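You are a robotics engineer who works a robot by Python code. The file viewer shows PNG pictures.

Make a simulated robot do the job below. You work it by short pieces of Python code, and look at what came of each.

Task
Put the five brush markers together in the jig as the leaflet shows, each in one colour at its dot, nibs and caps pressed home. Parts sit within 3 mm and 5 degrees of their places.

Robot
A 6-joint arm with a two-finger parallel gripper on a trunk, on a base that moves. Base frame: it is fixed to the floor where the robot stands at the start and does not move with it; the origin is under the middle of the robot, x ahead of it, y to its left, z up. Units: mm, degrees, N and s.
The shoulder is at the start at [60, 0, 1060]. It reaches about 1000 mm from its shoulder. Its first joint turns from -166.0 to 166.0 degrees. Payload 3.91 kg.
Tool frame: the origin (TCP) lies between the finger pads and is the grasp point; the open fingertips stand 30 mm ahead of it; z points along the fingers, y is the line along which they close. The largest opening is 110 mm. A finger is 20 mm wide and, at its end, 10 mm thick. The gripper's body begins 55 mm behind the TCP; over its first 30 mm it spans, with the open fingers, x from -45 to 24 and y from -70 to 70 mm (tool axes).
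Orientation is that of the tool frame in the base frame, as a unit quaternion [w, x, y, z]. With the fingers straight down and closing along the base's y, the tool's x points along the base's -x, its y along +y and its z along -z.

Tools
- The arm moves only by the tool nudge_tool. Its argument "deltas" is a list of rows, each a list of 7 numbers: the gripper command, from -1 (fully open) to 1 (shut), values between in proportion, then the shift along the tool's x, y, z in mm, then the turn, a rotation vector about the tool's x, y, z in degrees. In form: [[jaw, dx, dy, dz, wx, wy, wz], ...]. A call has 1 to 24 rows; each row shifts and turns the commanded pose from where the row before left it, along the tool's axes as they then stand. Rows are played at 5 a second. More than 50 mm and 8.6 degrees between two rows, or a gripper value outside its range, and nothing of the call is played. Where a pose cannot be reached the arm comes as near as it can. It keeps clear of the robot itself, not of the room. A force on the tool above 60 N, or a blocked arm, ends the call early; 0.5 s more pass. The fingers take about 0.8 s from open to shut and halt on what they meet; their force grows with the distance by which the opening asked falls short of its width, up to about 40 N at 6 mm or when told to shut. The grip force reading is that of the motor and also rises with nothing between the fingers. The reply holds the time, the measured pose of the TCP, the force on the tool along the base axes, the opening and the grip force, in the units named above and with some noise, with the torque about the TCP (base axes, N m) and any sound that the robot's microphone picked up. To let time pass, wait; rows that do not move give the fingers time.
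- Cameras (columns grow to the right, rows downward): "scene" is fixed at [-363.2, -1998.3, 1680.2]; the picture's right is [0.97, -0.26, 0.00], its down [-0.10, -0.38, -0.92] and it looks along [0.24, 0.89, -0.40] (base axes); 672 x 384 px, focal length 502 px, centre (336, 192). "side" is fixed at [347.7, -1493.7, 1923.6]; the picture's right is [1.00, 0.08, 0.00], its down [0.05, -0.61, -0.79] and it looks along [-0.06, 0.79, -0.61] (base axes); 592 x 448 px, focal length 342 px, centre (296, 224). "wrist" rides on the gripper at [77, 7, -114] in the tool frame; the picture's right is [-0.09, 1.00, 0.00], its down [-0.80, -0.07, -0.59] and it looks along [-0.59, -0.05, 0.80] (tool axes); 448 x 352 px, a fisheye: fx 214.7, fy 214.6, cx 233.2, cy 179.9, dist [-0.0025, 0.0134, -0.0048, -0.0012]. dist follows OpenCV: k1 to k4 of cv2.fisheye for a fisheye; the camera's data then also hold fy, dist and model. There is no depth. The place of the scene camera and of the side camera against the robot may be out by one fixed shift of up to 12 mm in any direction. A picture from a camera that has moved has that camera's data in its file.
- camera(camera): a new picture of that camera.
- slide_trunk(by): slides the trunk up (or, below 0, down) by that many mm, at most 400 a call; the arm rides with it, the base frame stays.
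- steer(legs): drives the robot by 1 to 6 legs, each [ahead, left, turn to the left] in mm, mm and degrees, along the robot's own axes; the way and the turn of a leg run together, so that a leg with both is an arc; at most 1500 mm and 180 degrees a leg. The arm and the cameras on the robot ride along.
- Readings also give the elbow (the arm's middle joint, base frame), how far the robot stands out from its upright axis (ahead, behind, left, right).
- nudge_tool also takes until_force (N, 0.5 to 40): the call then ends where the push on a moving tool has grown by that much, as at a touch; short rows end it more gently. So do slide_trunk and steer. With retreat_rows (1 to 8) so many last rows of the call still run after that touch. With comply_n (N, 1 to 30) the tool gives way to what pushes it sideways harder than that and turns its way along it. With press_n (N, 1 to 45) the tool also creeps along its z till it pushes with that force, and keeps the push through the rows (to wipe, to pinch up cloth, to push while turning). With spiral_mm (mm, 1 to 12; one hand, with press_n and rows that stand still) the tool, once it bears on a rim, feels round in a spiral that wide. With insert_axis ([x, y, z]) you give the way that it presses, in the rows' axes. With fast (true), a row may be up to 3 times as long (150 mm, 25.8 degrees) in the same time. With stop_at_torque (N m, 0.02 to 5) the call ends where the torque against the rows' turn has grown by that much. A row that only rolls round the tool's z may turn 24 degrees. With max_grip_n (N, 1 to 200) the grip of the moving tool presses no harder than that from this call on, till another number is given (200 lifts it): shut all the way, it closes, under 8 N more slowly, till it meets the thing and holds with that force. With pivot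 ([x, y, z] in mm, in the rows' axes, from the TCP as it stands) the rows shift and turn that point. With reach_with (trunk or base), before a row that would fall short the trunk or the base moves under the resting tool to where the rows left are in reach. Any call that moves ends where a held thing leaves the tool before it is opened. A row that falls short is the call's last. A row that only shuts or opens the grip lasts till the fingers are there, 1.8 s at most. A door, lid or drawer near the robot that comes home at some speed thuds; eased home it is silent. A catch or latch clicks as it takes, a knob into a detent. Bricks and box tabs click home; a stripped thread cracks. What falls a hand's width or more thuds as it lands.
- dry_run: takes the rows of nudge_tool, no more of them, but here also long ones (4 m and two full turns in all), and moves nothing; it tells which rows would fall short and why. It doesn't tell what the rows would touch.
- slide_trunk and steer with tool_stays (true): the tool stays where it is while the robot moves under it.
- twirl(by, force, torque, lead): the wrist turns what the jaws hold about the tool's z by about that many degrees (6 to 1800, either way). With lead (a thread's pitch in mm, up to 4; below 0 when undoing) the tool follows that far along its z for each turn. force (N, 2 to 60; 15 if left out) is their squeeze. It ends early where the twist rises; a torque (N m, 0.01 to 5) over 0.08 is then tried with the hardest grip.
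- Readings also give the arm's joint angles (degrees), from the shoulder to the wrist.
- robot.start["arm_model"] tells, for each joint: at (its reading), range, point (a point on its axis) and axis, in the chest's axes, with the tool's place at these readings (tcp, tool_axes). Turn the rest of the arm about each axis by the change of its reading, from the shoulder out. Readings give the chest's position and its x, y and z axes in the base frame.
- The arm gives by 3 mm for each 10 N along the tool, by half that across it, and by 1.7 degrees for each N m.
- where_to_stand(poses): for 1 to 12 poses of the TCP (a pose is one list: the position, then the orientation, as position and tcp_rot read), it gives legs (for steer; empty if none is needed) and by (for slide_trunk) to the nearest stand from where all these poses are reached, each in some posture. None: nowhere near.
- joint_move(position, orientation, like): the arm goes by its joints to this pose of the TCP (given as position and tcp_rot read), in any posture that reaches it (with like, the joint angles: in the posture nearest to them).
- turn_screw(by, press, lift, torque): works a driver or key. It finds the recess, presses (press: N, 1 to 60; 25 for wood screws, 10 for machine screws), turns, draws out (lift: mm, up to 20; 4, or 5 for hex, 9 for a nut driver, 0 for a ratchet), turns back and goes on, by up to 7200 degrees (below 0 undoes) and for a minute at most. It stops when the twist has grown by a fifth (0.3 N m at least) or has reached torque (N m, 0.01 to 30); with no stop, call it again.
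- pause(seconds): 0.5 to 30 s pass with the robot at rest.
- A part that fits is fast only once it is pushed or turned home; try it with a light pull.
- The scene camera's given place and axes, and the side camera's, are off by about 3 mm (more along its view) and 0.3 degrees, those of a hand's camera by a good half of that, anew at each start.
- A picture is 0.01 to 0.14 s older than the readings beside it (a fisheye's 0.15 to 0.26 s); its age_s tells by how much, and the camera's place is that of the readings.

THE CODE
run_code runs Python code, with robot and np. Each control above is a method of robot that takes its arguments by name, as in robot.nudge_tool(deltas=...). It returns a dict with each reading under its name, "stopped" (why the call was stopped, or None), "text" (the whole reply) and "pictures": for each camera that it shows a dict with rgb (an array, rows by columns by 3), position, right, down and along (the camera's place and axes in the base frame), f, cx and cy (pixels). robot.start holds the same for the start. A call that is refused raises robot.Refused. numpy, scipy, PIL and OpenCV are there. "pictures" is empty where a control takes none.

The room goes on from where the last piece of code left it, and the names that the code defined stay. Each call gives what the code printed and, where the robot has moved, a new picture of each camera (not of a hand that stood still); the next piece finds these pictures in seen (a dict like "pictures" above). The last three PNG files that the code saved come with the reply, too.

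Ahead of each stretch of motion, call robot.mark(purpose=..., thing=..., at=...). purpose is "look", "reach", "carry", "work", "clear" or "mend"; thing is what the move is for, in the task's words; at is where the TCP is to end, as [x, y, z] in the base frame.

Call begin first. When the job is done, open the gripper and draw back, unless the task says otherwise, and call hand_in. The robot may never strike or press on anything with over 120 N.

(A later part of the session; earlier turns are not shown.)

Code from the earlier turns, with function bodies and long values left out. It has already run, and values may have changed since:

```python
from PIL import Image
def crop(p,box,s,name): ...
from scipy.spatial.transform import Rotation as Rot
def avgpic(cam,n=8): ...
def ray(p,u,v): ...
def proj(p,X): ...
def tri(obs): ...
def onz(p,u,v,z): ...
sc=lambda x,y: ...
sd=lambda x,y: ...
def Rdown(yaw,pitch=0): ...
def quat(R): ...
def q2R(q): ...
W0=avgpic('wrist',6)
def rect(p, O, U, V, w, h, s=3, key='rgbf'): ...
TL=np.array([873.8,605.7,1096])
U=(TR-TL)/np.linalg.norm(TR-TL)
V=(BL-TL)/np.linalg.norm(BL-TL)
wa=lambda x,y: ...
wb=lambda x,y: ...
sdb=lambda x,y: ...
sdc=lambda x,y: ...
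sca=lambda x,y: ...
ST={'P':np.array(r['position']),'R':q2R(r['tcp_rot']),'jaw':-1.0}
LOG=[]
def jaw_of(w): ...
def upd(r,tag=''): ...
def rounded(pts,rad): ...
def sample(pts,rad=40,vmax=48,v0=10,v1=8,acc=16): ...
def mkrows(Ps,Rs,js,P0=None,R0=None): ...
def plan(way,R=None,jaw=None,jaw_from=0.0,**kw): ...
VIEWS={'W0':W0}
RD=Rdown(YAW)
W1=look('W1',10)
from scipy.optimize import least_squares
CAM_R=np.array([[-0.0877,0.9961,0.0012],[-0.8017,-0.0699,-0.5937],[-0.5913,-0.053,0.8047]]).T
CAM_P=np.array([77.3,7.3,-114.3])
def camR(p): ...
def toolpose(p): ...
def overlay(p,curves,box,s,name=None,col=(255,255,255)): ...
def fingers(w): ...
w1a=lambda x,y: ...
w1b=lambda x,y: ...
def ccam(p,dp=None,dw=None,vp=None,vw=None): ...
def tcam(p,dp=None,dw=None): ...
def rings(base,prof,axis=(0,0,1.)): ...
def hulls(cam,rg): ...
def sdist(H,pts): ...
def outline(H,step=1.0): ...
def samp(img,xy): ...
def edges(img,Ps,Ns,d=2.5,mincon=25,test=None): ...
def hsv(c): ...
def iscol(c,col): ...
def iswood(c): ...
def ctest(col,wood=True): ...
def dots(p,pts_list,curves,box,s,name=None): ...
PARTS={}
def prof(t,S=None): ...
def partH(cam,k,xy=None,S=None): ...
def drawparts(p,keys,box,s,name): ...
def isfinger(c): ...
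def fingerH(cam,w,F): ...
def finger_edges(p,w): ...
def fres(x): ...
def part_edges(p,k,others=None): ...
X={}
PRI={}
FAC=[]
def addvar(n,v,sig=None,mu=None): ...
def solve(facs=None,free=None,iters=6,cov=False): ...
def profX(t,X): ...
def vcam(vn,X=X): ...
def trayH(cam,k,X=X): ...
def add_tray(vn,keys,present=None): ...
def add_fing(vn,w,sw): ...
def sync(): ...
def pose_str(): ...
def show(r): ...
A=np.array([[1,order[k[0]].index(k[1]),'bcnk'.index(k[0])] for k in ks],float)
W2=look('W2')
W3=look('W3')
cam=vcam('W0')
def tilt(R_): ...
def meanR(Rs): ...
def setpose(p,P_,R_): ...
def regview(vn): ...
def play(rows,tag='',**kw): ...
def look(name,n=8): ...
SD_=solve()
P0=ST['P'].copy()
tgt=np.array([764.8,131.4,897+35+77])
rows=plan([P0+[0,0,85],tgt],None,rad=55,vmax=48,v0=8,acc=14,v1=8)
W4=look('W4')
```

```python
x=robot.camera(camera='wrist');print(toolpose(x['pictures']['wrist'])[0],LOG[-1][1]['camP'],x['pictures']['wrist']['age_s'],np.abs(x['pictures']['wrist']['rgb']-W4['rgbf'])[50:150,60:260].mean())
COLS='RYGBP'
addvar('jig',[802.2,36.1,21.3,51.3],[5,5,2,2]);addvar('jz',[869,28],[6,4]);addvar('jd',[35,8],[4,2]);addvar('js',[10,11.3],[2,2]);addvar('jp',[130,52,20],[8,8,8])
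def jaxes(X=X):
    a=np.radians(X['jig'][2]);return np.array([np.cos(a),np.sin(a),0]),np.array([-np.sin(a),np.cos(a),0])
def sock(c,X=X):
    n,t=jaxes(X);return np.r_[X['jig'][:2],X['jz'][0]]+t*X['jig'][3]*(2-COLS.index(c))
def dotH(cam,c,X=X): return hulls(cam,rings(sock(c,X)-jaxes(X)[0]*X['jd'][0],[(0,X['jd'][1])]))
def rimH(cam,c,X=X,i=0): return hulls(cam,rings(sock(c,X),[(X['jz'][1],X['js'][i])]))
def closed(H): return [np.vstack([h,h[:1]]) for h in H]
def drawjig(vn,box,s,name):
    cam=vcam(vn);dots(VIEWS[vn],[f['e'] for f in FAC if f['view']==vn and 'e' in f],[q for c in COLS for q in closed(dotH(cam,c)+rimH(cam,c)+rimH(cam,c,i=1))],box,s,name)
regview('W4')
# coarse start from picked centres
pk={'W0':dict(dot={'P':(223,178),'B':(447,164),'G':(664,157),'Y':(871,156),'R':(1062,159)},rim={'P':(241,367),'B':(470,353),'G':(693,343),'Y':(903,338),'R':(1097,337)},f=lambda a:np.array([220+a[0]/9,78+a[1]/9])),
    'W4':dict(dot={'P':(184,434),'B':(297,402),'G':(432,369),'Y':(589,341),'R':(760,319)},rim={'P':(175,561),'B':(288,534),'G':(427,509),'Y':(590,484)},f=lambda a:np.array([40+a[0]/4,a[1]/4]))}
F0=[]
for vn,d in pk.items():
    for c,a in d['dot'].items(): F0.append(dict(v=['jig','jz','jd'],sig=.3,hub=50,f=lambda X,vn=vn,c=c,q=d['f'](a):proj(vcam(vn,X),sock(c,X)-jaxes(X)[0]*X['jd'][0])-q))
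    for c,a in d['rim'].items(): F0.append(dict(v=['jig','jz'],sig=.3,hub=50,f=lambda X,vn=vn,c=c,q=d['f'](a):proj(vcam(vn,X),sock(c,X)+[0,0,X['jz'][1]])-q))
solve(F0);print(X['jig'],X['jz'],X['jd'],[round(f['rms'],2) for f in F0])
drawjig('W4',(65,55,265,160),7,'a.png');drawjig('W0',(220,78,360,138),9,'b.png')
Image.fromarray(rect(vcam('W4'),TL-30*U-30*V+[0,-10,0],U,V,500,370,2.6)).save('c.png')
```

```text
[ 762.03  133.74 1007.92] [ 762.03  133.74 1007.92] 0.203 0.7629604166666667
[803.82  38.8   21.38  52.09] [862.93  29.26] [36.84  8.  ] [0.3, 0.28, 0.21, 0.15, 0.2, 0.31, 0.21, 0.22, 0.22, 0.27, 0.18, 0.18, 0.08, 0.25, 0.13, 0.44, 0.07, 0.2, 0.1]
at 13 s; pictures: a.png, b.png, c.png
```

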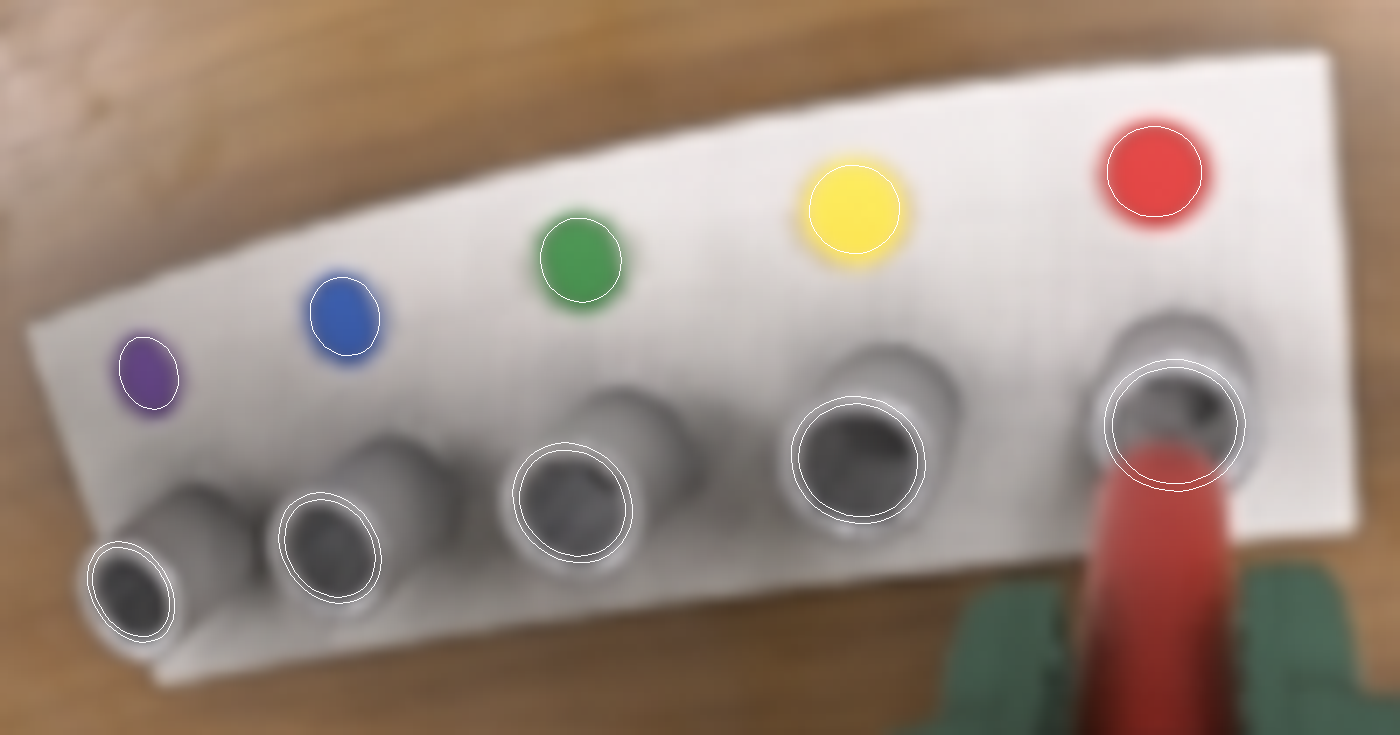

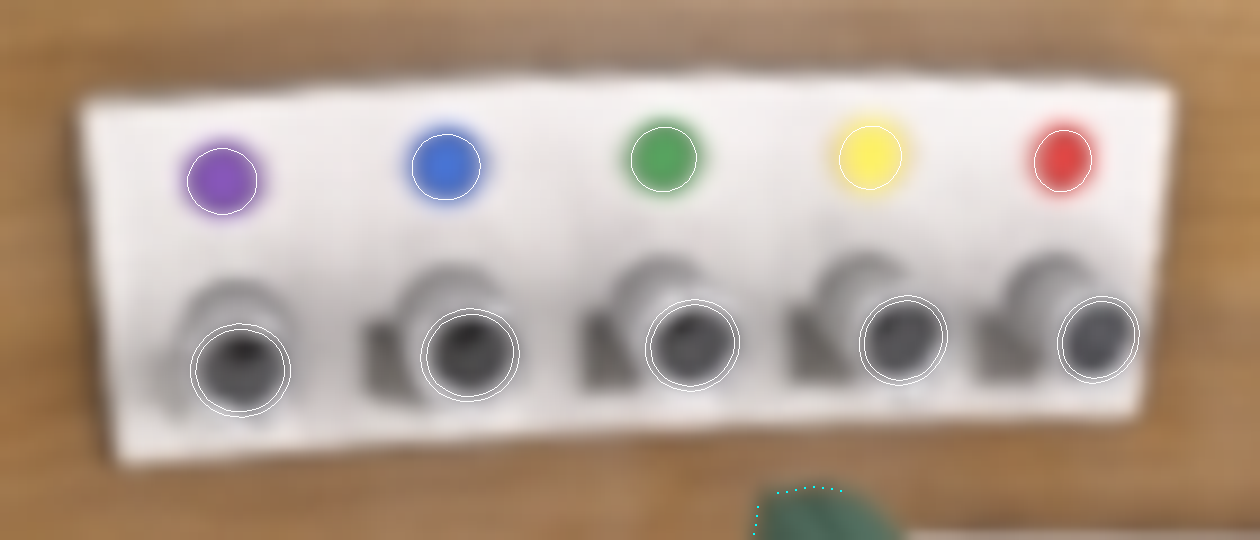

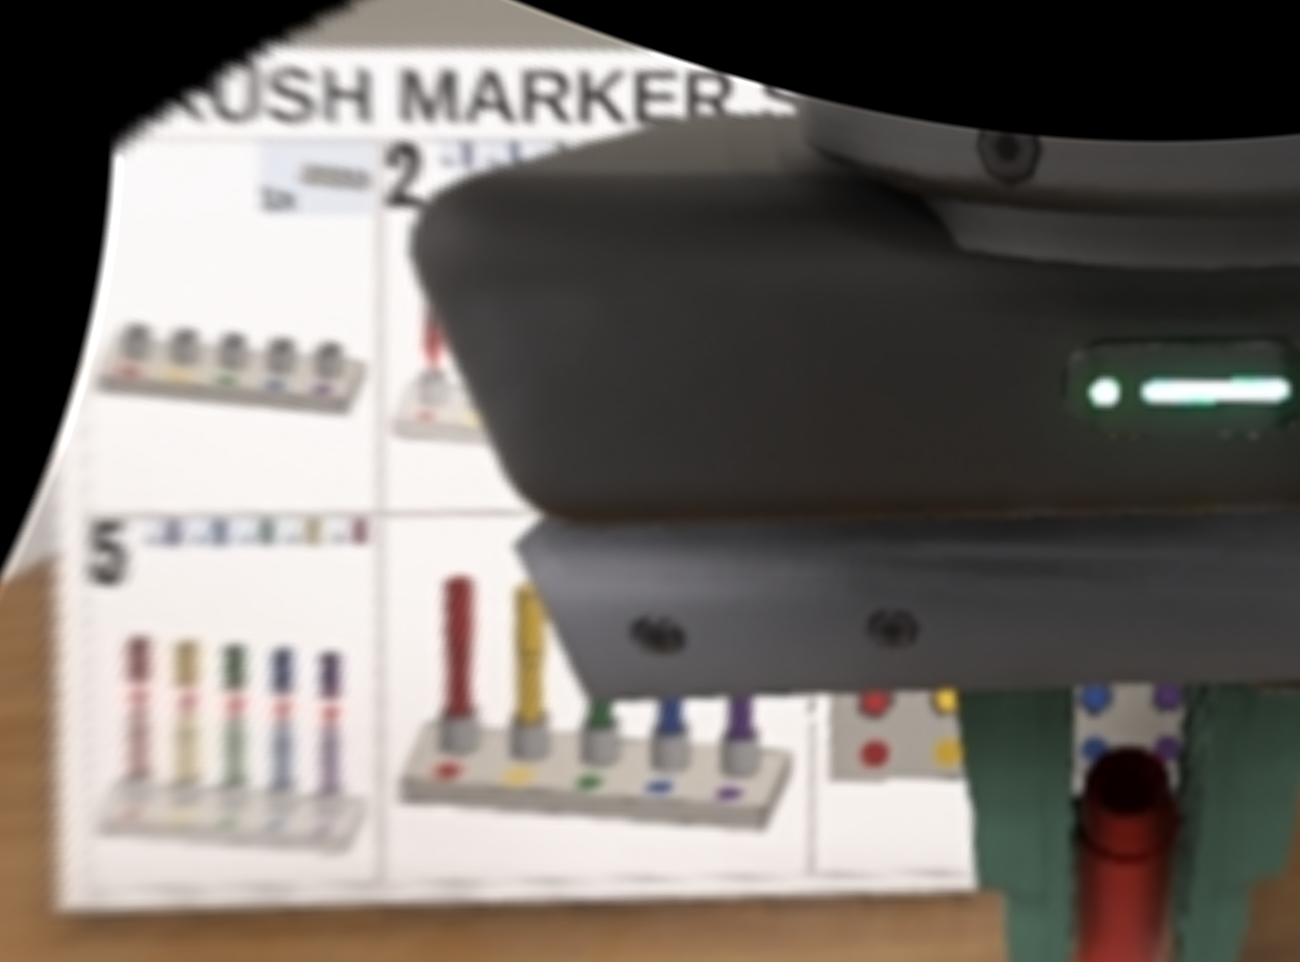

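```python
X['jd'][1]=9.2;X['js'][:]=[9.8,11.5];addvar('js',[9.8,11.5,13.],2)
def grey(c): return hsv(c)[:,1]<.2
def ridge(img,Ps,Ns,d=2.2):
    ts=np.linspace(-d,d,23);S=samp(img,Ps[:,None]+ts[None,:,None]*Ns[:,None]);g=S.mean(-1);j=g.argmax(1);i=np.arange(len(j))
    ok=(j>2)&(j<20)&(g[i,j]-g[:,0]>15)&(g[i,j]-g[:,-1]>15)&grey(S[:,0])&grey(S[:,-1])
    return (Ps+ts[j][:,None]*Ns)[ok]
def add_jig(vn,rims=COLS,dts=COLS):
    regview(vn);cam=vcam(vn);img=VIEWS[vn]['rgbf'];FAC[:]=[f for f in FAC if not(f.get('view')==vn and f.get('part','').startswith('j'))];new=[]
    for c in dts:
        Ps,Ns=outline(dotH(cam,c),1.);e=edges(img,Ps,Ns,2.5,30,lambda ci,co:(hsv(ci)[:,1]>.3)&grey(co))
        if len(e)>.6*len(Ps): new.append(dict(view=vn,part='jd'+c,e=e,v=['cal',vn,'jig','jz','jd','eb'],sig=.12*np.sqrt(len(e)/4),f=lambda X,c=c,e=e:sdist(dotH(vcam(vn,X),c,X),e)-X['eb'][0]))
    for c in rims:
        Ps,Ns=outline(rimH(cam,c),1.);e=edges(img,Ps,Ns,1.6,25,lambda ci,co:grey(ci)&grey(co)&(co.mean(1)>ci.mean(1)))
        if len(e)>12: new.append(dict(view=vn,part='jr'+c,e=e,v=['cal',vn,'jig','jz','js','eb'],sig=.25*np.sqrt(len(e)/4),f=lambda X,c=c,e=e:sdist(rimH(vcam(vn,X),c,X),e)-X['eb'][0]))
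        Ps,Ns=outline(rimH(cam,c,i=1),1.);e=ridge(img,Ps,Ns)
        if len(e)>12: new.append(dict(view=vn,part='jm'+c,e=e,v=['cal',vn,'jig','jz','js'],sig=.25*np.sqrt(len(e)/4),f=lambda X,c=c,e=e:sdist(rimH(vcam(vn,X),c,X,1),e)))
    FAC.extend(new);return new
for it in range(2):
    add_jig('W0');add_jig('W4');SD_=solve()
for n in ('cal','z0','jig','jz','jd','js','W0','W4','sb','bR','eb'): print(n,X[n],SD_[n])
print([(f['view'],f['part'],len(f['e']),round(f['rms'],2)) for f in FAC if f['part'][0]=='j'])
def vpose(vn):
    P_,R_=VIEWS[vn]['_tp'];Rv=Rot.from_rotvec(X[vn][3:],degrees=True).as_matrix();c=P_+R_@(CAM_P+X['cal'][:3])+X[vn][:3]
    return c-Rv@R_@(CAM_P+X['cal'][:3]),Rv@R_
def intool(vn,Q): P_,R_=vpose(vn);return R_.T@(np.asarray(Q)-P_)
print('socket in tool',intool('W4',sock('R')+[0,0,X['jz'][1]]),intool('W4',sock('R')))
print('barrel in tool at grasp',intool('W2',np.r_[X['bR'],X['z0'][0]]),intool('W2',np.r_[X['bR'],X['z0'][0]+85]))
tc=tcam(W4);bb=intool('W2',np.r_[X['bR'],X['z0'][0]]);bb[1]=0
pb=[(0,X['sb'][1])]+profX('b',X)[1:]
dots(W4,[outline(hulls(tc,rings(bb,pb,(0,0,-1))),.7)[0],outline(rimH(vcam('W4'),'R',i=1),.7)[0]],[],(200,90,265,195),10,'a.png')
drawjig('W4',(65,55,265,160),7,'b.png')
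```

```text
cal [-1.49  2.24  0.77  0.17 -0.05  0.07] [0.4  0.2  0.72 0.06 0.08 0.07]
z0 [849.2   0.    0. ] [1.   0.02 0.02]
jig [803.6   39.13  21.33  51.94] [0.55 0.37 0.07 0.12]
jz [864.44  28.96] [1.15 0.23]
jd [37.12  9.73] [0.14 0.08]
js [10.05 12.03 13.  ] [0.1  0.09 2.  ]
W0 [ 0.08  0.    0.29  0.03 -0.01 -0.04] [0.34 0.37 0.3  0.05 0.06 0.05]
W4 [-0.09 -0.23 -0.19 -0.01  0.04 -0.01] [0.36 0.38 0.37 0.06 0.06 0.05]
sb [86.04  8.94  7.56  7.09] [0.8  0.06 0.8  0.23]
bR [ 957.97 -345.42] [0.45 0.29]
eb [-0.35] [0.04]
[('W0', 'jdR', 25, 0.2), ('W0', 'jdY', 26, 0.09), ('W0', 'jdG', 27, 0.06), ('W0', 'jdB', 28, 0.08), ('W0', 'jdP', 28, 0.06), ('W0', 'jrR', 24, 0.22), ('W0', 'jrY', 27, 0.17), ('W0', 'jmY', 13, 0.49), ('W0', 'jrG', 29, 0.24), ('W0', 'jmG', 13, 0.21), ('W0', 'jrB', 29, 0.21), ('W0', 'jrP', 30, 0.19), ('W4', 'jdR', 50, 0.08), ('W4', 'jdY', 49, 0.13), ('W4', 'jdG', 45, 0.23), ('W4', 'jdB', 40, 0.16), ('W4', 'jdP', 36, 0.14), ('W4', 'jrR', 35, 0.35), ('W4', 'jmR', 31, 0.21), ('W4', 'jrY', 52, 0.21), ('W4', 'jmY', 36, 0.27), ('W4', 'jrG', 48, 0.18), ('W4', 'jmG', 38, 0.32), ('W4', 'jrB', 42, 0.11), ('W4', 'jmB', 32, 0.21), ('W4', 'jrP', 37, 0.3), ('W4', 'jmP', 17, 0.35)]
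socket in tool [ -4.97   1.16 114.84] [ -5.09   1.14 143.79]
barrel in tool at grasp [-1.53 -0.26 77.95] [-1.34 -0.29 -7.05]
at 13 s; pictures: a.png, b.png
```

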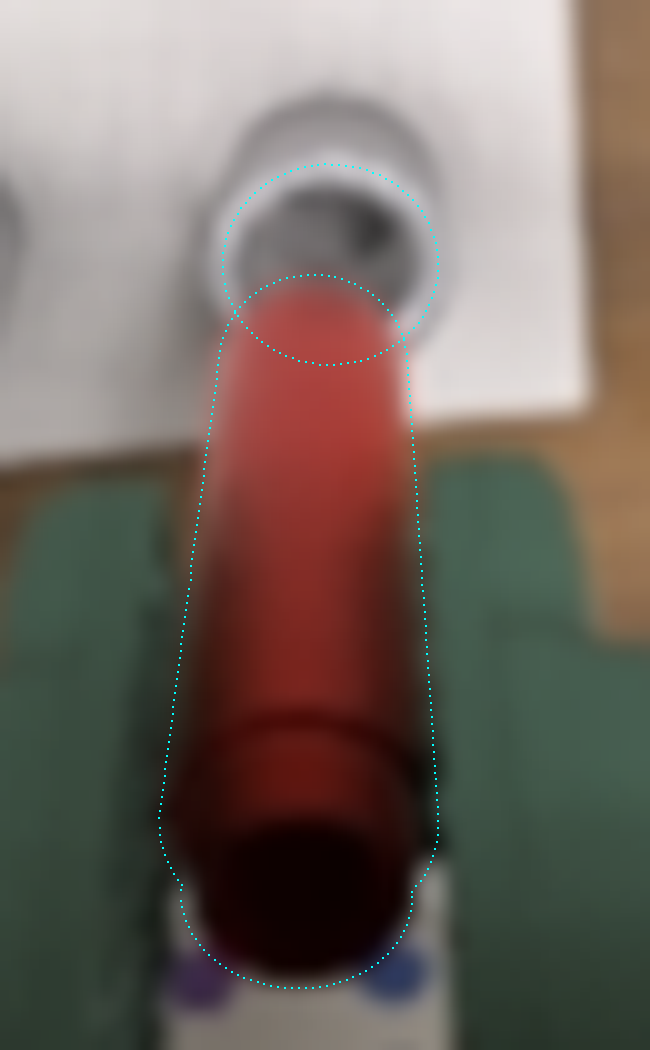

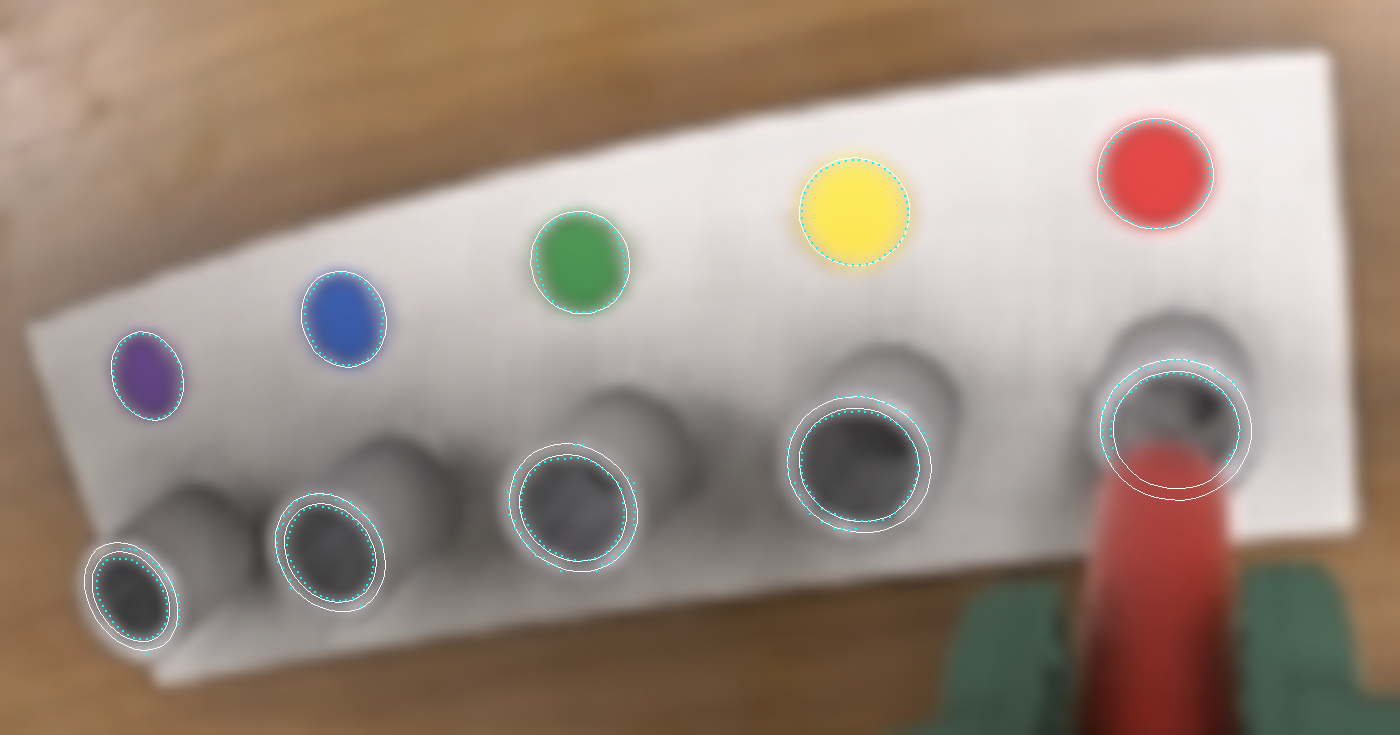

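```python
J=ST['jaw']
def trows(pts,jaw=None,**kw):
    Ps,fr=sample([np.zeros(3)]+[np.array(p,float) for p in pts],**kw);d=np.diff(np.vstack([np.zeros(3),Ps]),axis=0)
    return [[float(ST['jaw'] if jaw is None else jaw)]+[round(float(a),3) for a in q]+[0,0,0] for q in d]
rows=trows([[-3.2,1.3,20],[-3.2,1.3,32]],rad=8,vmax=14,v0=8,v1=4,acc=5)
r=play(rows,'red barrel to rim')
W5=look('W5');add_jig('W5',rims='YGBP');solve(free=['W5']);add_jig('W5',rims='YGBP');SD_=solve()
for n in ('cal','z0','jig','jz','jd','js','W4','W5'): print(n,X[n],SD_[n])
print('socket in tool',intool('W5',sock('R')+[0,0,X['jz'][1]]),intool('W5',sock('R')))
dots(W5,[outline(hulls(tcam(W5),rings(bb,pb,(0,0,-1))),.7)[0],outline(rimH(vcam('W5'),'R',i=1),.7)[0]],[],(200,90,265,195),10,'a.png')
```

```text
[red barrel to rim] innov [ 0.52 -1.45  1.09] [0.   0.1  0.11]
t 14.5 P [764.92 134.97 976.98] tilt [-0.23 -0.04] yaw 20.96 | rd [765.6, 134.3, 977.0] F [-0.4, 0.0, 0.0] T [-0.02, 0.01, -0.01] w 17.1 gf 23.5 stopped: None
cal [-1.5   2.26  0.75  0.18 -0.05  0.08] [0.4  0.18 0.72 0.05 0.08 0.06]
z0 [849.39   0.     0.  ] [0.99 0.02 0.02]
jig [804.21  39.59  21.34  52.15] [0.49 0.28 0.06 0.1 ]
jz [862.07  29.21] [0.99 0.16]
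jd [37.27  9.87] [0.11 0.06]
js [10.17 12.04 13.  ] [0.08 0.07 2.  ]
W4 [ 0.03  0.11 -0.96  0.09  0.07  0.02] [0.31 0.31 0.3  0.06 0.06 0.05]
W5 [-0.21 -0.14  0.92 -0.07 -0.02 -0.03] [0.31 0.31 0.31 0.06 0.06 0.05]
socket in tool [-2.51  1.45 86.6 ] [ -2.64   1.47 115.81]
at 15 s; pictures: scene, wrist, side, a.png
```

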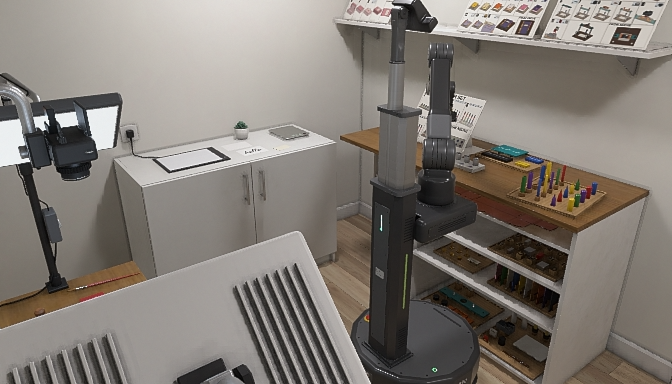

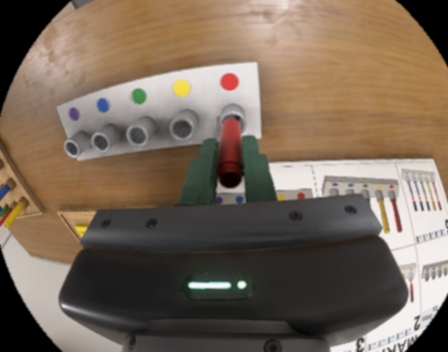

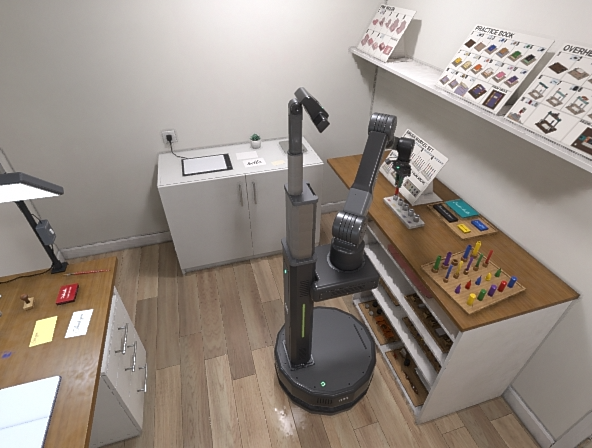

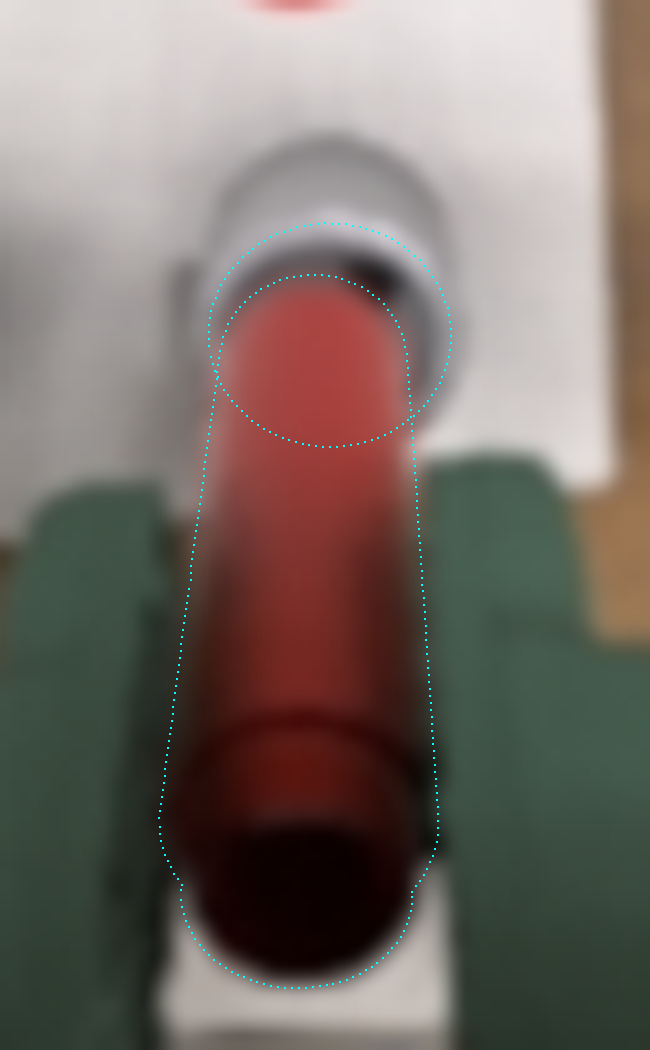

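```python
def still(n=1,jaw=None): return [[float(ST['jaw'] if jaw is None else jaw),0,0,0,0,0,0]]*n
rows=[[1,-.5,1.0,2.5,0,0,0],[1,-.2,.45,2.5,0,0,0]]+still(2)
r=play(rows,'red barrel to rim 2')
W6=look('W6');add_jig('W6',rims='YGBP');solve(free=['W6']);add_jig('W6',rims='YGBP');SD_=solve()
for n in ('cal','z0','jig','jz','jd','js','W4','W5','W6'): print(n,X[n],SD_[n])
for vn in ('W4','W5','W6'): print('socket in tool',intool(vn,sock('R')+[0,0,X['jz'][1]]),intool(vn,sock('R')),vpose(vn)[0],tilt(vpose(vn)[1]))
dots(W6,[outline(hulls(tcam(W6),rings(bb,pb,(0,0,-1))),.7)[0],outline(rimH(vcam('W6'),'R',i=1),.7)[0]],[],(200,90,265,195),10,'a.png')
```

```text
[red barrel to rim 2] innov [-0.16 -0.07 -0.69] [0.03 0.07 0.04]
t 15.4 P [764.97 136.54 971.72] tilt [-0.25 -0.03] yaw 20.97 | rd [765.6, 136.5, 970.5] F [0.1, 0.8, 1.1] T [0.02, 0.0, 0.01] w 17.1 gf 23.4 stopped: None
   > mean force: [0.32, 0.0, -0.55]
cal [-1.51  2.21  0.7   0.15 -0.04  0.08] [0.39 0.17 0.72 0.05 0.08 0.06]
z0 [849.25   0.     0.  ] [0.98 0.02 0.02]
jig [804.19  39.69  21.35  52.16] [0.46 0.24 0.06 0.09]
jz [862.09  29.21] [0.93 0.13]
jd [37.28  9.93] [0.1  0.06]
js [10.2  11.99 13.  ] [0.07 0.06 2.  ]
W4 [-0.01  0.19 -0.84  0.08  0.07  0.03] [0.29 0.28 0.28 0.05 0.06 0.04]
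W5 [-0.27 -0.05  1.02 -0.08 -0.02 -0.02] [0.28 0.28 0.28 0.05 0.06 0.04]
W6 [ 0.09 -0.23 -0.26  0.03  0.01 -0.04] [0.28 0.27 0.28 0.05 0.06 0.04]
socket in tool [ -5.42   1.08 116.27] [ -5.55   1.01 145.49] [ 762.08  133.81 1007.59] [-0.27  0.05 20.95]
socket in tool [-2.54  1.47 86.68] [ -2.66   1.49 115.9 ] [764.69 134.74 978.  ] [-0.22 -0.12 20.94]
socket in tool [-1.6  -0.04 80.15] [ -1.72  -0.09 109.36] [765.06 136.32 971.46] [-0.26 -0.   20.93]
at 15 s; pictures: scene, wrist, side, a.png
```

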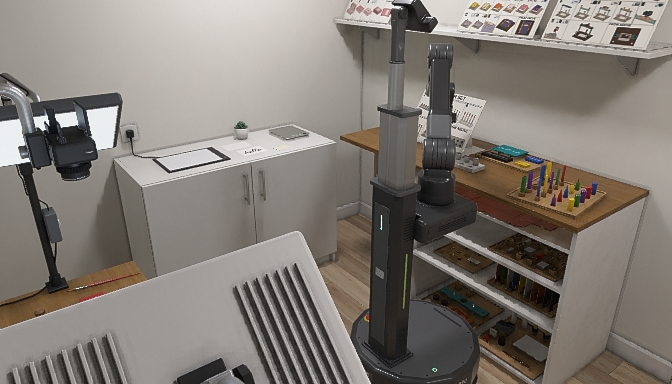

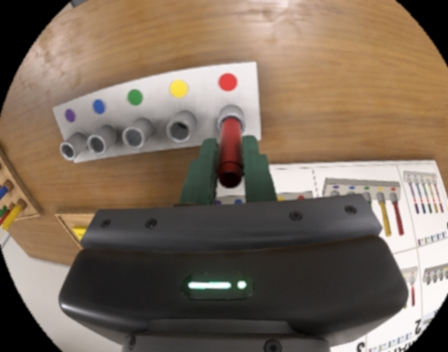

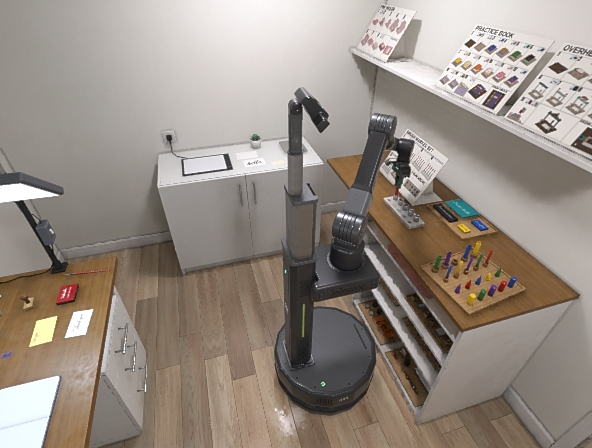

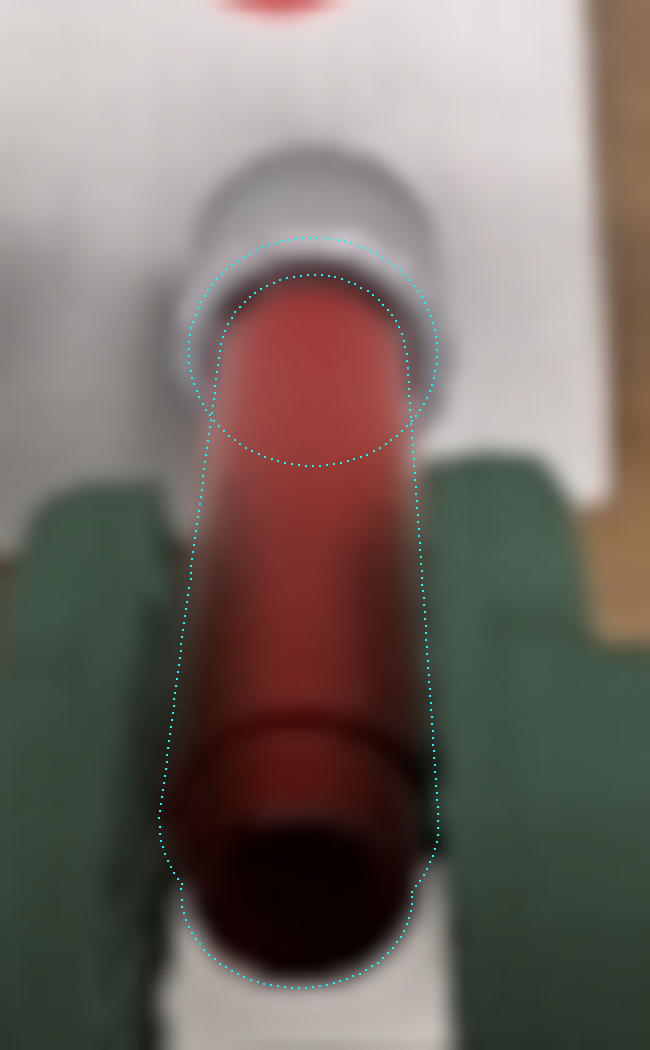

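```python
rows=[[1,0,0,d,0,0,0] for d in (4,5,5,5,5,3,2,2,2,2,2)]
r=play(rows,'red barrel in',until_force=4)
W7=look('W7');add_jig('W7',rims='YGBP');solve(free=['W7']);add_jig('W7',rims='YGBP');SD_=solve()
for n in ('cal','z0','jig','jz','W7'): print(n,X[n],SD_[n])
print('socket in tool',intool('W7',sock('R')+[0,0,X['jz'][1]]),intool('W7',sock('R')),vpose('W7')[0])
crop(W7,(170,60,300,200),7,'a.png')
```

```text
[red barrel in] innov [ 2.12 -0.92  6.6 ] [0.04 0.07 0.05]
t 17.9 P [766.91 135.61 941.28] tilt [-0.29 -0.01] yaw 21.00 | rd [767.2, 135.4, 941.9] F [-0.4, 0.5, 0.4] T [0.04, 0.03, 0.02] w 17.1 gf 23.6 stopped: stopped in row 10: the force on the tool changed by as much as was asked; the commanded pose now lies on the row's line, as far along as the tool got
   > stopped in row 10: the force on the tool changed by as much as was asked; the commanded pose now lies on the row's line, as far along as the tool got
cal [-1.49  2.32  0.76  0.17 -0.06  0.13] [0.39 0.15 0.72 0.04 0.07 0.05]
z0 [849.31   0.     0.  ] [0.98 0.02 0.02]
jig [804.36  39.56  21.32  52.07] [0.44 0.22 0.06 0.08]
jz [862.74  29.18] [0.88 0.11]
W7 [-0.89  0.5  -0.39  0.03  0.09 -0.03] [0.26 0.25 0.26 0.05 0.06 0.04]
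socket in tool [-1.05  0.05 48.86] [-1.23 -0.04 78.04] [765.86 136.13 940.78]
at 18 s; pictures: scene, wrist, side, a.png
```

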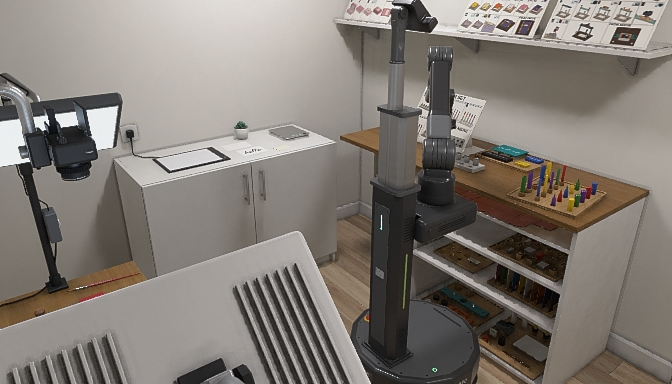

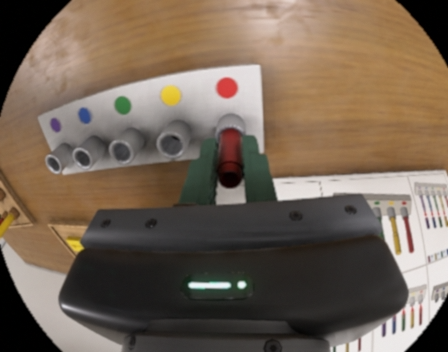

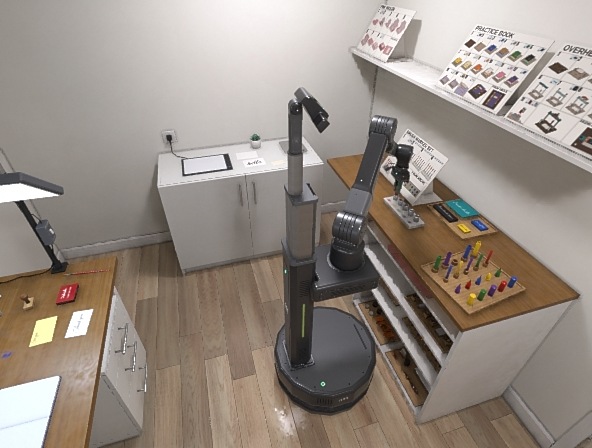

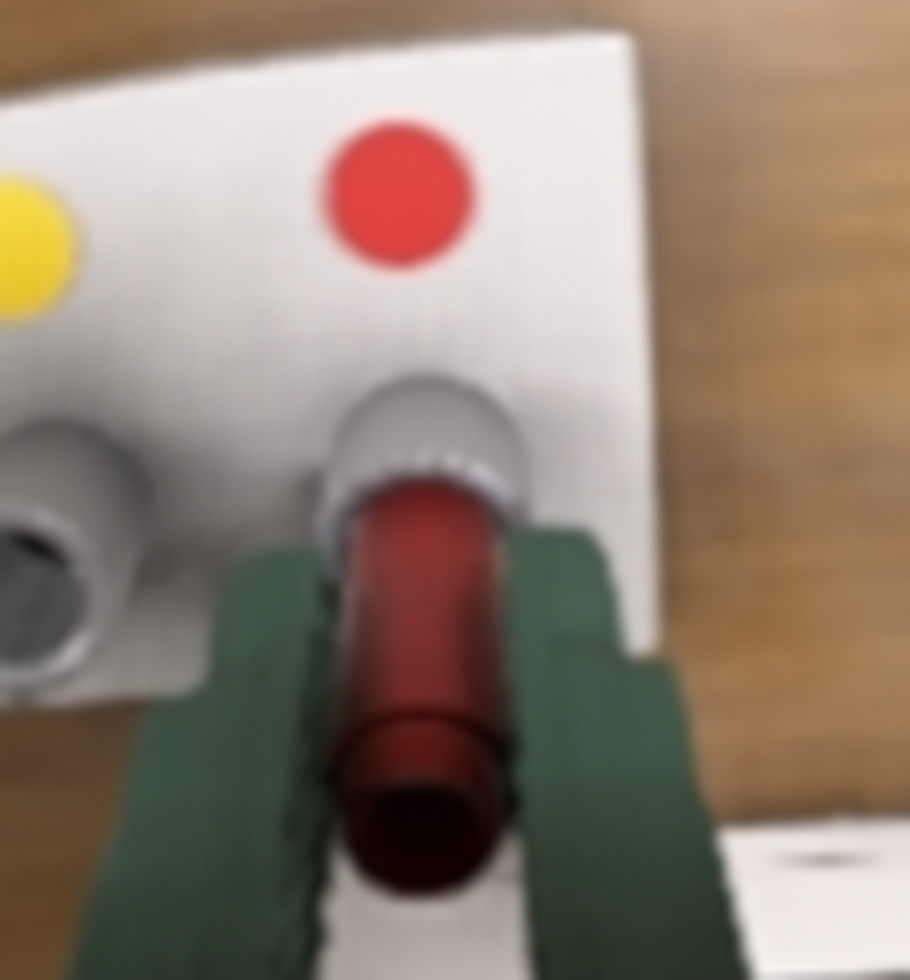

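```python
def adopt(vn):
    P_,R_=vpose(vn);ST['P']=P_;ST['vP']=np.full(3,.05)
def bez(p0,p1,p2,n=40):
    t=np.linspace(0,1,n)[:,None];return (1-t)**2*p0+2*t*(1-t)*p1+t*t*p2
def timed(c,vmax=49,acc=13,alat=13,vend=3,vcap=None):
    s=np.r_[0,np.cumsum(np.linalg.norm(np.diff(c,axis=0),axis=1))];k=np.r_[True,np.diff(s)>1e-6];c,s=c[k],s[k]
    ss=np.linspace(0,s[-1],max(int(s[-1]),20));q=np.stack([np.interp(ss,s,c[:,i]) for i in range(3)],1);ds=ss[1]
    from scipy.ndimage import gaussian_filter1d as gf
    T=np.gradient(q,ds,axis=0);kap=np.linalg.norm(gf(np.gradient(T,ds,axis=0),3,axis=0),axis=1)
    v=np.minimum(vmax,np.sqrt(alat/np.maximum(kap,1e-6)))
    if vcap is not None: v=np.minimum(v,vcap(ss,s[-1]))
    v[0]=vend;v[-1]=vend
    for i in range(1,len(v)): v[i]=min(v[i],np.sqrt(v[i-1]**2+2*acc*ds))
    for i in range(len(v)-2,-1,-1): v[i]=min(v[i],np.sqrt(v[i+1]**2+2*acc*ds))
    t=np.r_[0,np.cumsum(2*ds/(v[1:]+v[:-1]))];n=int(np.ceil(t[-1]));sk=np.interp(np.arange(1,n+1)/n*t[-1],t,ss)
    return np.stack([np.interp(sk,ss,q[:,i]) for i in range(3)],1),sk/s[-1]
def arch(B,za,zb,ztop,ha=130,hb=130,A=None):
    # straight up to za, round into level ztop, round down to zb over B, straight down to B
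    A=ST['P'].copy() if A is None else A;B=np.array(B,float);d=np.r_[B[:2]-A[:2],0];d/=np.linalg.norm(d)
    up=lambda p,z:np.r_[p[:2],z]
    zA=ztop if np.ndim(ztop)==0 else ztop[0];zB=ztop if np.ndim(ztop)==0 else ztop[1]
    a1,b1=up(A,zA),up(B,zB);d=(b1-a1)/np.linalg.norm(b1-a1)
    return np.vstack([A,bez(up(A,max(za,A[2])),a1,a1+d*ha),bez(b1-d*hb,b1,up(B,max(zb,B[2]))),B])
def archrows(c,jaw=None,jaw_from=.3,R=None,**kw):
    Ps,fr=timed(c,**kw);R=ST['R'] if R is None else R;w=Rot.from_matrix(ST['R'].T@R).as_rotvec()
    Rs=[ST['R']@Rot.from_rotvec(w*min(1,f*1.3)).as_matrix() for f in fr]
    return mkrows(Ps,Rs,[ST['jaw'] if (jaw is None or f<jaw_from) else jaw for f in fr])
adopt('W7')
ks=[k for k in PARTS];Y=np.array([X[k] for k in ks]);wt=np.array([1/np.linalg.norm(SD_[k]) for k in ks])[:,None]
g=np.linalg.lstsq(A*wt,Y*wt,rcond=None)[0];GRID={k:a@g for k,a in zip(ks,A)};print(GRID['bY'],X['bY'])
X['bY'][:]=GRID['bY']
tgt=np.r_[GRID['bY'],926.5]
robot.mark(purpose="clear",thing="red barrel",at=[float(a) for a in ST['P']+[0,0,50]])
r=play(still(1,jaw_of(33)),'release red barrel')
rows=archrows(arch(tgt,980,972,1025),jaw=jaw_of(36),R=RD);rows+=still(2,jaw_of(36));print(len(rows),np.round(np.array(rows)[:,1:4],0).tolist())
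assert len(rows)<=24
robot.mark(purpose="reach",thing="yellow barrel",at=[float(a) for a in tgt])
r=play(rows,'to yellow barrel')
TRAY=[k for k in PARTS if k!='bR']
V_=look('bY0');add_tray('bY0',TRAY);solve(free=['bY0','bY']);add_tray('bY0',TRAY);SD_=solve()
print(X['bY0'],X['bY'],intool('bY0',np.r_[X['bY'],X['z0'][0]]),intool('bY0',np.r_[X['bY'],X['z0'][0]+85]))
dots(V_,[outline(trayH(vcam('bY0'),k),.7)[0] for k in TRAY],[],(40,0,310,215),5,'a.png')
```

```text
[1056.69 -292.26] [1054.92 -293.15]
[release red barrel] innov [ 0.54 -0.58  0.5 ] [-0.08  0.09  0.02]
t 19.0 P [766.   135.97 940.92] tilt [-0.33 -0.04] yaw 21.01 | rd [766.7, 135.4, 941.9] F [-0.5, 0.1, -0.1] T [0.01, 0.05, 0.0] w 32.9 gf 0.1 stopped: None
   > mean force: [-0.32, -0.16, 0.0]
21 [[0.0, 0.0, -9.0], [0.0, 0.0, -22.0], [-1.0, -3.0, -21.0], [-4.0, -15.0, -15.0], [-7.0, -31.0, -11.0], [-10.0, -44.0, -6.0], [-11.0, -47.0, -1.0], [-11.0, -47.0, -0.0], [-11.0, -47.0, -0.0], [-11.0, -47.0, -0.0], [-11.0, -47.0, -0.0], [-11.0, -47.0, -0.0], [-11.0, -47.0, 2.0], [-10.0, -42.0, 8.0], [-6.0, -27.0, 14.0], [-3.0, -12.0, 18.0], [-0.0, -2.0, 25.0], [-0.0, -0.0, 22.0], [-0.0, -0.0, 9.0], [0.0, 0.0, 0.0], [0.0, 0.0, 0.0]]
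[to yellow barrel] innov [ 1.72  0.77 -0.98] [-0.14 -0.08 -0.  ]
t 24.2 P [1058.4  -291.72  925.81] tilt [ 0.03 -0.04] yaw 21.00 | rd [1058.6, -291.1, 925.7] F [0.6, 0.0, 0.4] T [-0.02, -0.03, -0.01] w 36.0 gf 0.0 stopped: None
   > mean force: [-0.08, -0.06, -0.02]
[-0.39 -0.85  0.41 -0.14 -0.01  0.01] [1056.39 -292.  ] [ 1.18  1.62 77.77] [ 1.23  1.35 -7.23]
at 24 s; pictures: scene, wrist, side, a.png
```

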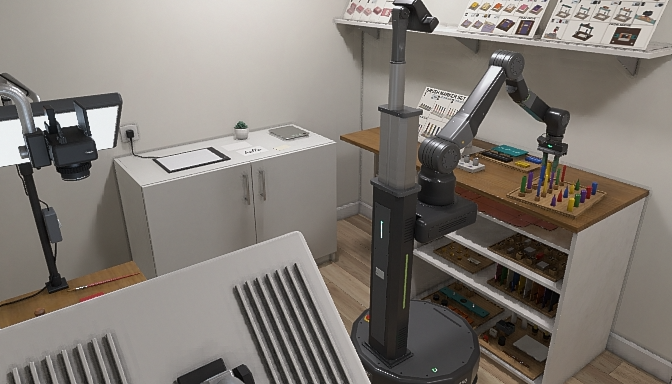

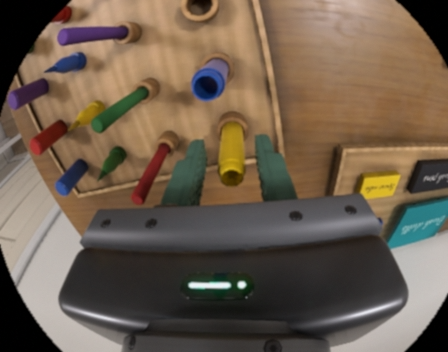

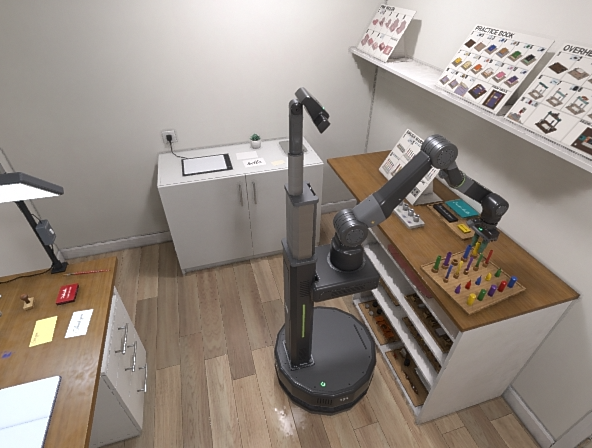

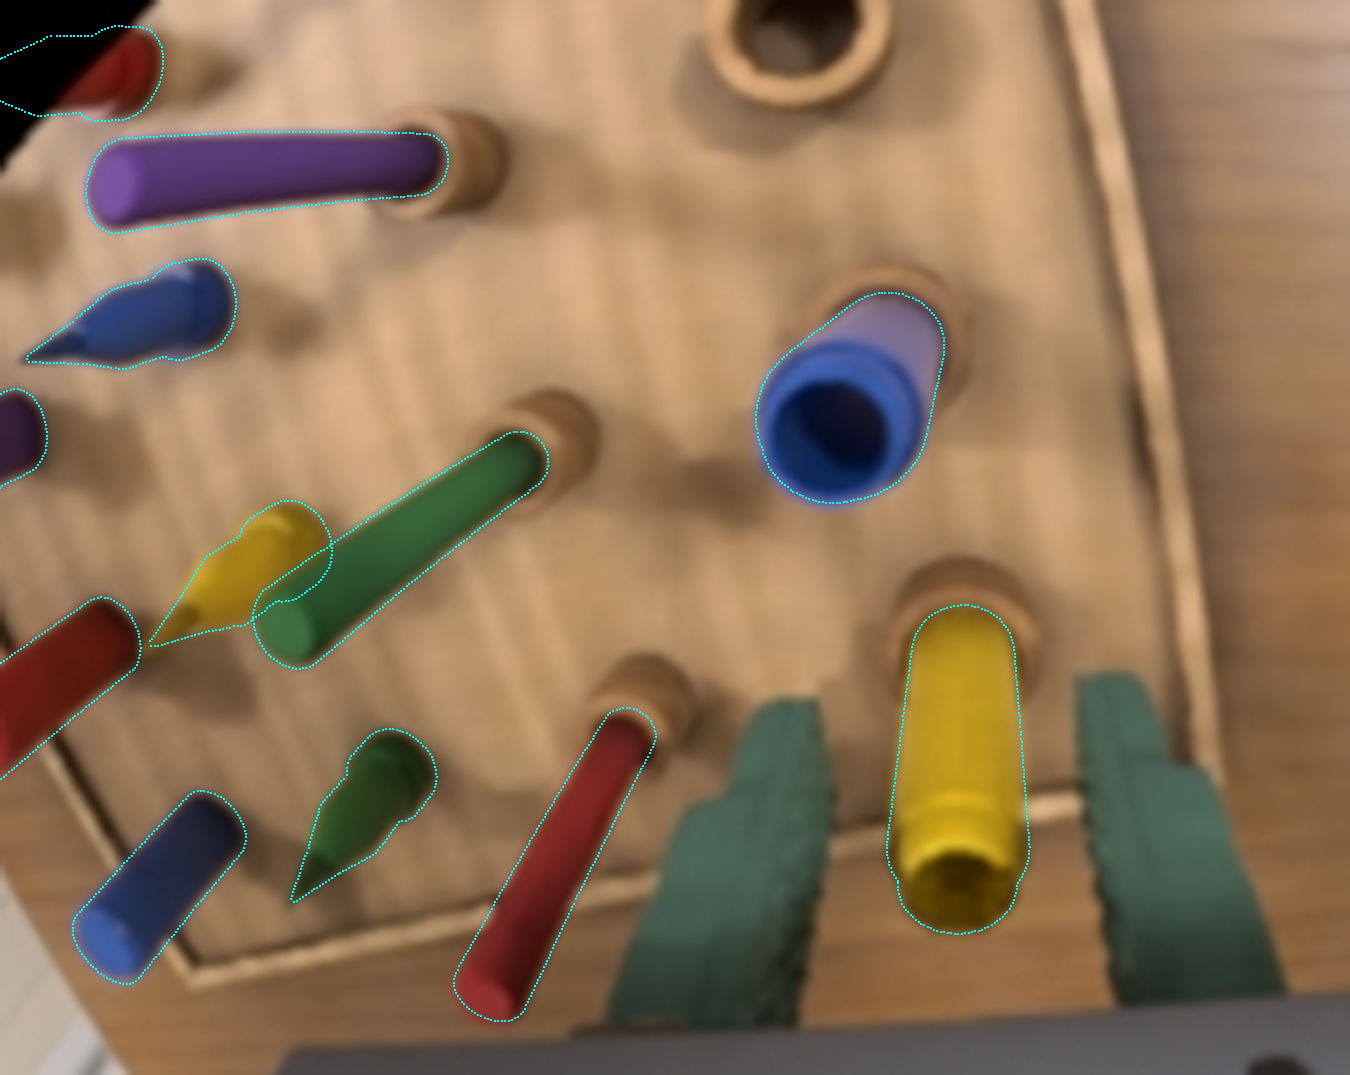

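```python
HELD={}
def close_on(k,vn,grip=25,xc=True):
    b=intool(vn,np.r_[X[k],X['z0'][0]]);adopt(vn)
    dx=b[0] if (xc and abs(b[0])>1.5) else 0.;dy=b[1] if abs(b[1])>.35 else 0.
    rows=([[ST['jaw'],float(dx),float(dy),0,0,0,0]] if (dx or dy) else [])+[[1,0,0,0,0,0,0]]
    if len(rows)==2: rows[0][0]=1
    r=play(rows,'grip '+k,max_grip_n=grip)
    HELD.update(k=k,b=np.array([b[0]-dx,0,b[2]]));return r
def jigfit(vn,rims,full=False):
    add_jig(vn,rims=rims);solve([f for f in FAC if f['view']==vn],free=[vn]);add_jig(vn,rims=rims)
    solve([f for f in FAC if f['view']==vn],free=[vn])
    if full: solve()
def heldview(vn,c,t,name='a.png',extra=None):
    p=VIEWS[vn];pr=profX(t,X)
    if t in 'bc': pr=[(0,pr[0][1])]+pr[1:]
    return dots(p,[outline(hulls(tcam(p),rings(HELD['b'],pr,(0,0,-1))),.7)[0]]+(extra or []),[],(195,90,270,200),9,name)
def held_edges(vn,t,hmax,col):
    p=VIEWS[vn];pr=profX(t,X)
    if t in 'bc': pr=[(0,pr[0][1])]+pr[1:]
    tc=tcam(p);b=HELD['b'].copy()
    for it in range(2):
        Ps,Ns=outline(hulls(tc,rings(b,pr,(0,0,-1))),.7);k=Ps[:,1]<proj(tc,b+[0,0,-hmax])[1]
        e=edges(p['rgbf'],Ps[k],Ns[k],2.2,25,lambda ci,co:~iscol(co,col))
        if len(e)<8: return None
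        s=least_squares(lambda x:sdist(hulls(tc,rings([x[0],x[1],b[2]],pr,(0,0,-1))),e)-x[2],[b[0],b[1],-.4],loss='soft_l1',f_scale=.3);b[:2]=s.x[:2]
    return s.x,len(e),np.std(s.fun)
HELD.update(k='bR',b=bb.copy())
for vn in ('W4','W5','W6'): print(vn,held_edges(vn,'b',15,'R'))
close_on('bY','bY0');TRAY.remove('bY');print(HELD)
def over(c,h):  # TCP so that the held part's foot is h above the jig plate at socket c
    return sock(c)+[0,0,h]-ST['R']@HELD['b']
tgt=over('Y',X['jz'][1]+12)
rows=archrows(arch(tgt,ST['P'][2]+22,tgt[2]+4,1015,hb=100))+still(2);print(len(rows))
robot.mark(purpose="carry",thing="yellow barrel to the socket at the yellow dot",at=[float(a) for a in over('Y',0)])
r=play(rows,'carry bY')
look('bY1');jigfit('bY1','GBP',True)
print(X['bY1'],'socket',intool('bY1',sock('Y')+[0,0,X['jz'][1]]),held_edges('bY1','b',15,'Y'))
heldview('bY1','Y','b',extra=[outline(rimH(vcam('bY1'),'Y',i=1),.7)[0]])
```

```text
W4 (array([-1.68, -0.04, -0.58]), 59, np.float64(0.23821422383539853))
W5 (array([-2.05,  0.05, -0.18]), 59, np.float64(0.5482628521193176))
W6 (array([-0.52,  0.03,  0.94]), 59, np.float64(0.5110231606223404))
[grip bY] innov [0.16 0.78 0.64] [-0.08 -0.22  0.02]
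t 25.5 P [1057.49 -291.07  926.4 ] tilt [ 0.09 -0.07] yaw 21.00 | rd [1058.0, -289.8, 926.6] F [0.0, -1.9, 0.8] T [-0.1, -0.02, -0.02] w 17.0 gf 22.6 stopped: None
{'k': 'bY', 'b': array([ 1.18,  0.  , 77.77])}
18
[carry bY] innov [-2.36  0.16  0.66] [-0.02 -0.17  0.01]
t 29.9 P [783.66  88.71 982.77] tilt [ 0.13 -0.07] yaw 21.01 | rd [784.7, 88.6, 982.5] F [-0.4, 0.8, -0.3] T [0.03, -0.03, 0.03] w 17.0 gf 22.9 stopped: None
   > mean force: [-0.07, 0.04, -0.23]
[ 0.46  0.38 -0.27  0.03 -0.05  0.01] socket [ 0.06 -1.17 89.88] (array([ 0.12, -0.15, -0.19]), 59, np.float64(0.21444757485782792))
at 30 s; pictures: scene, wrist, side, a.png
```

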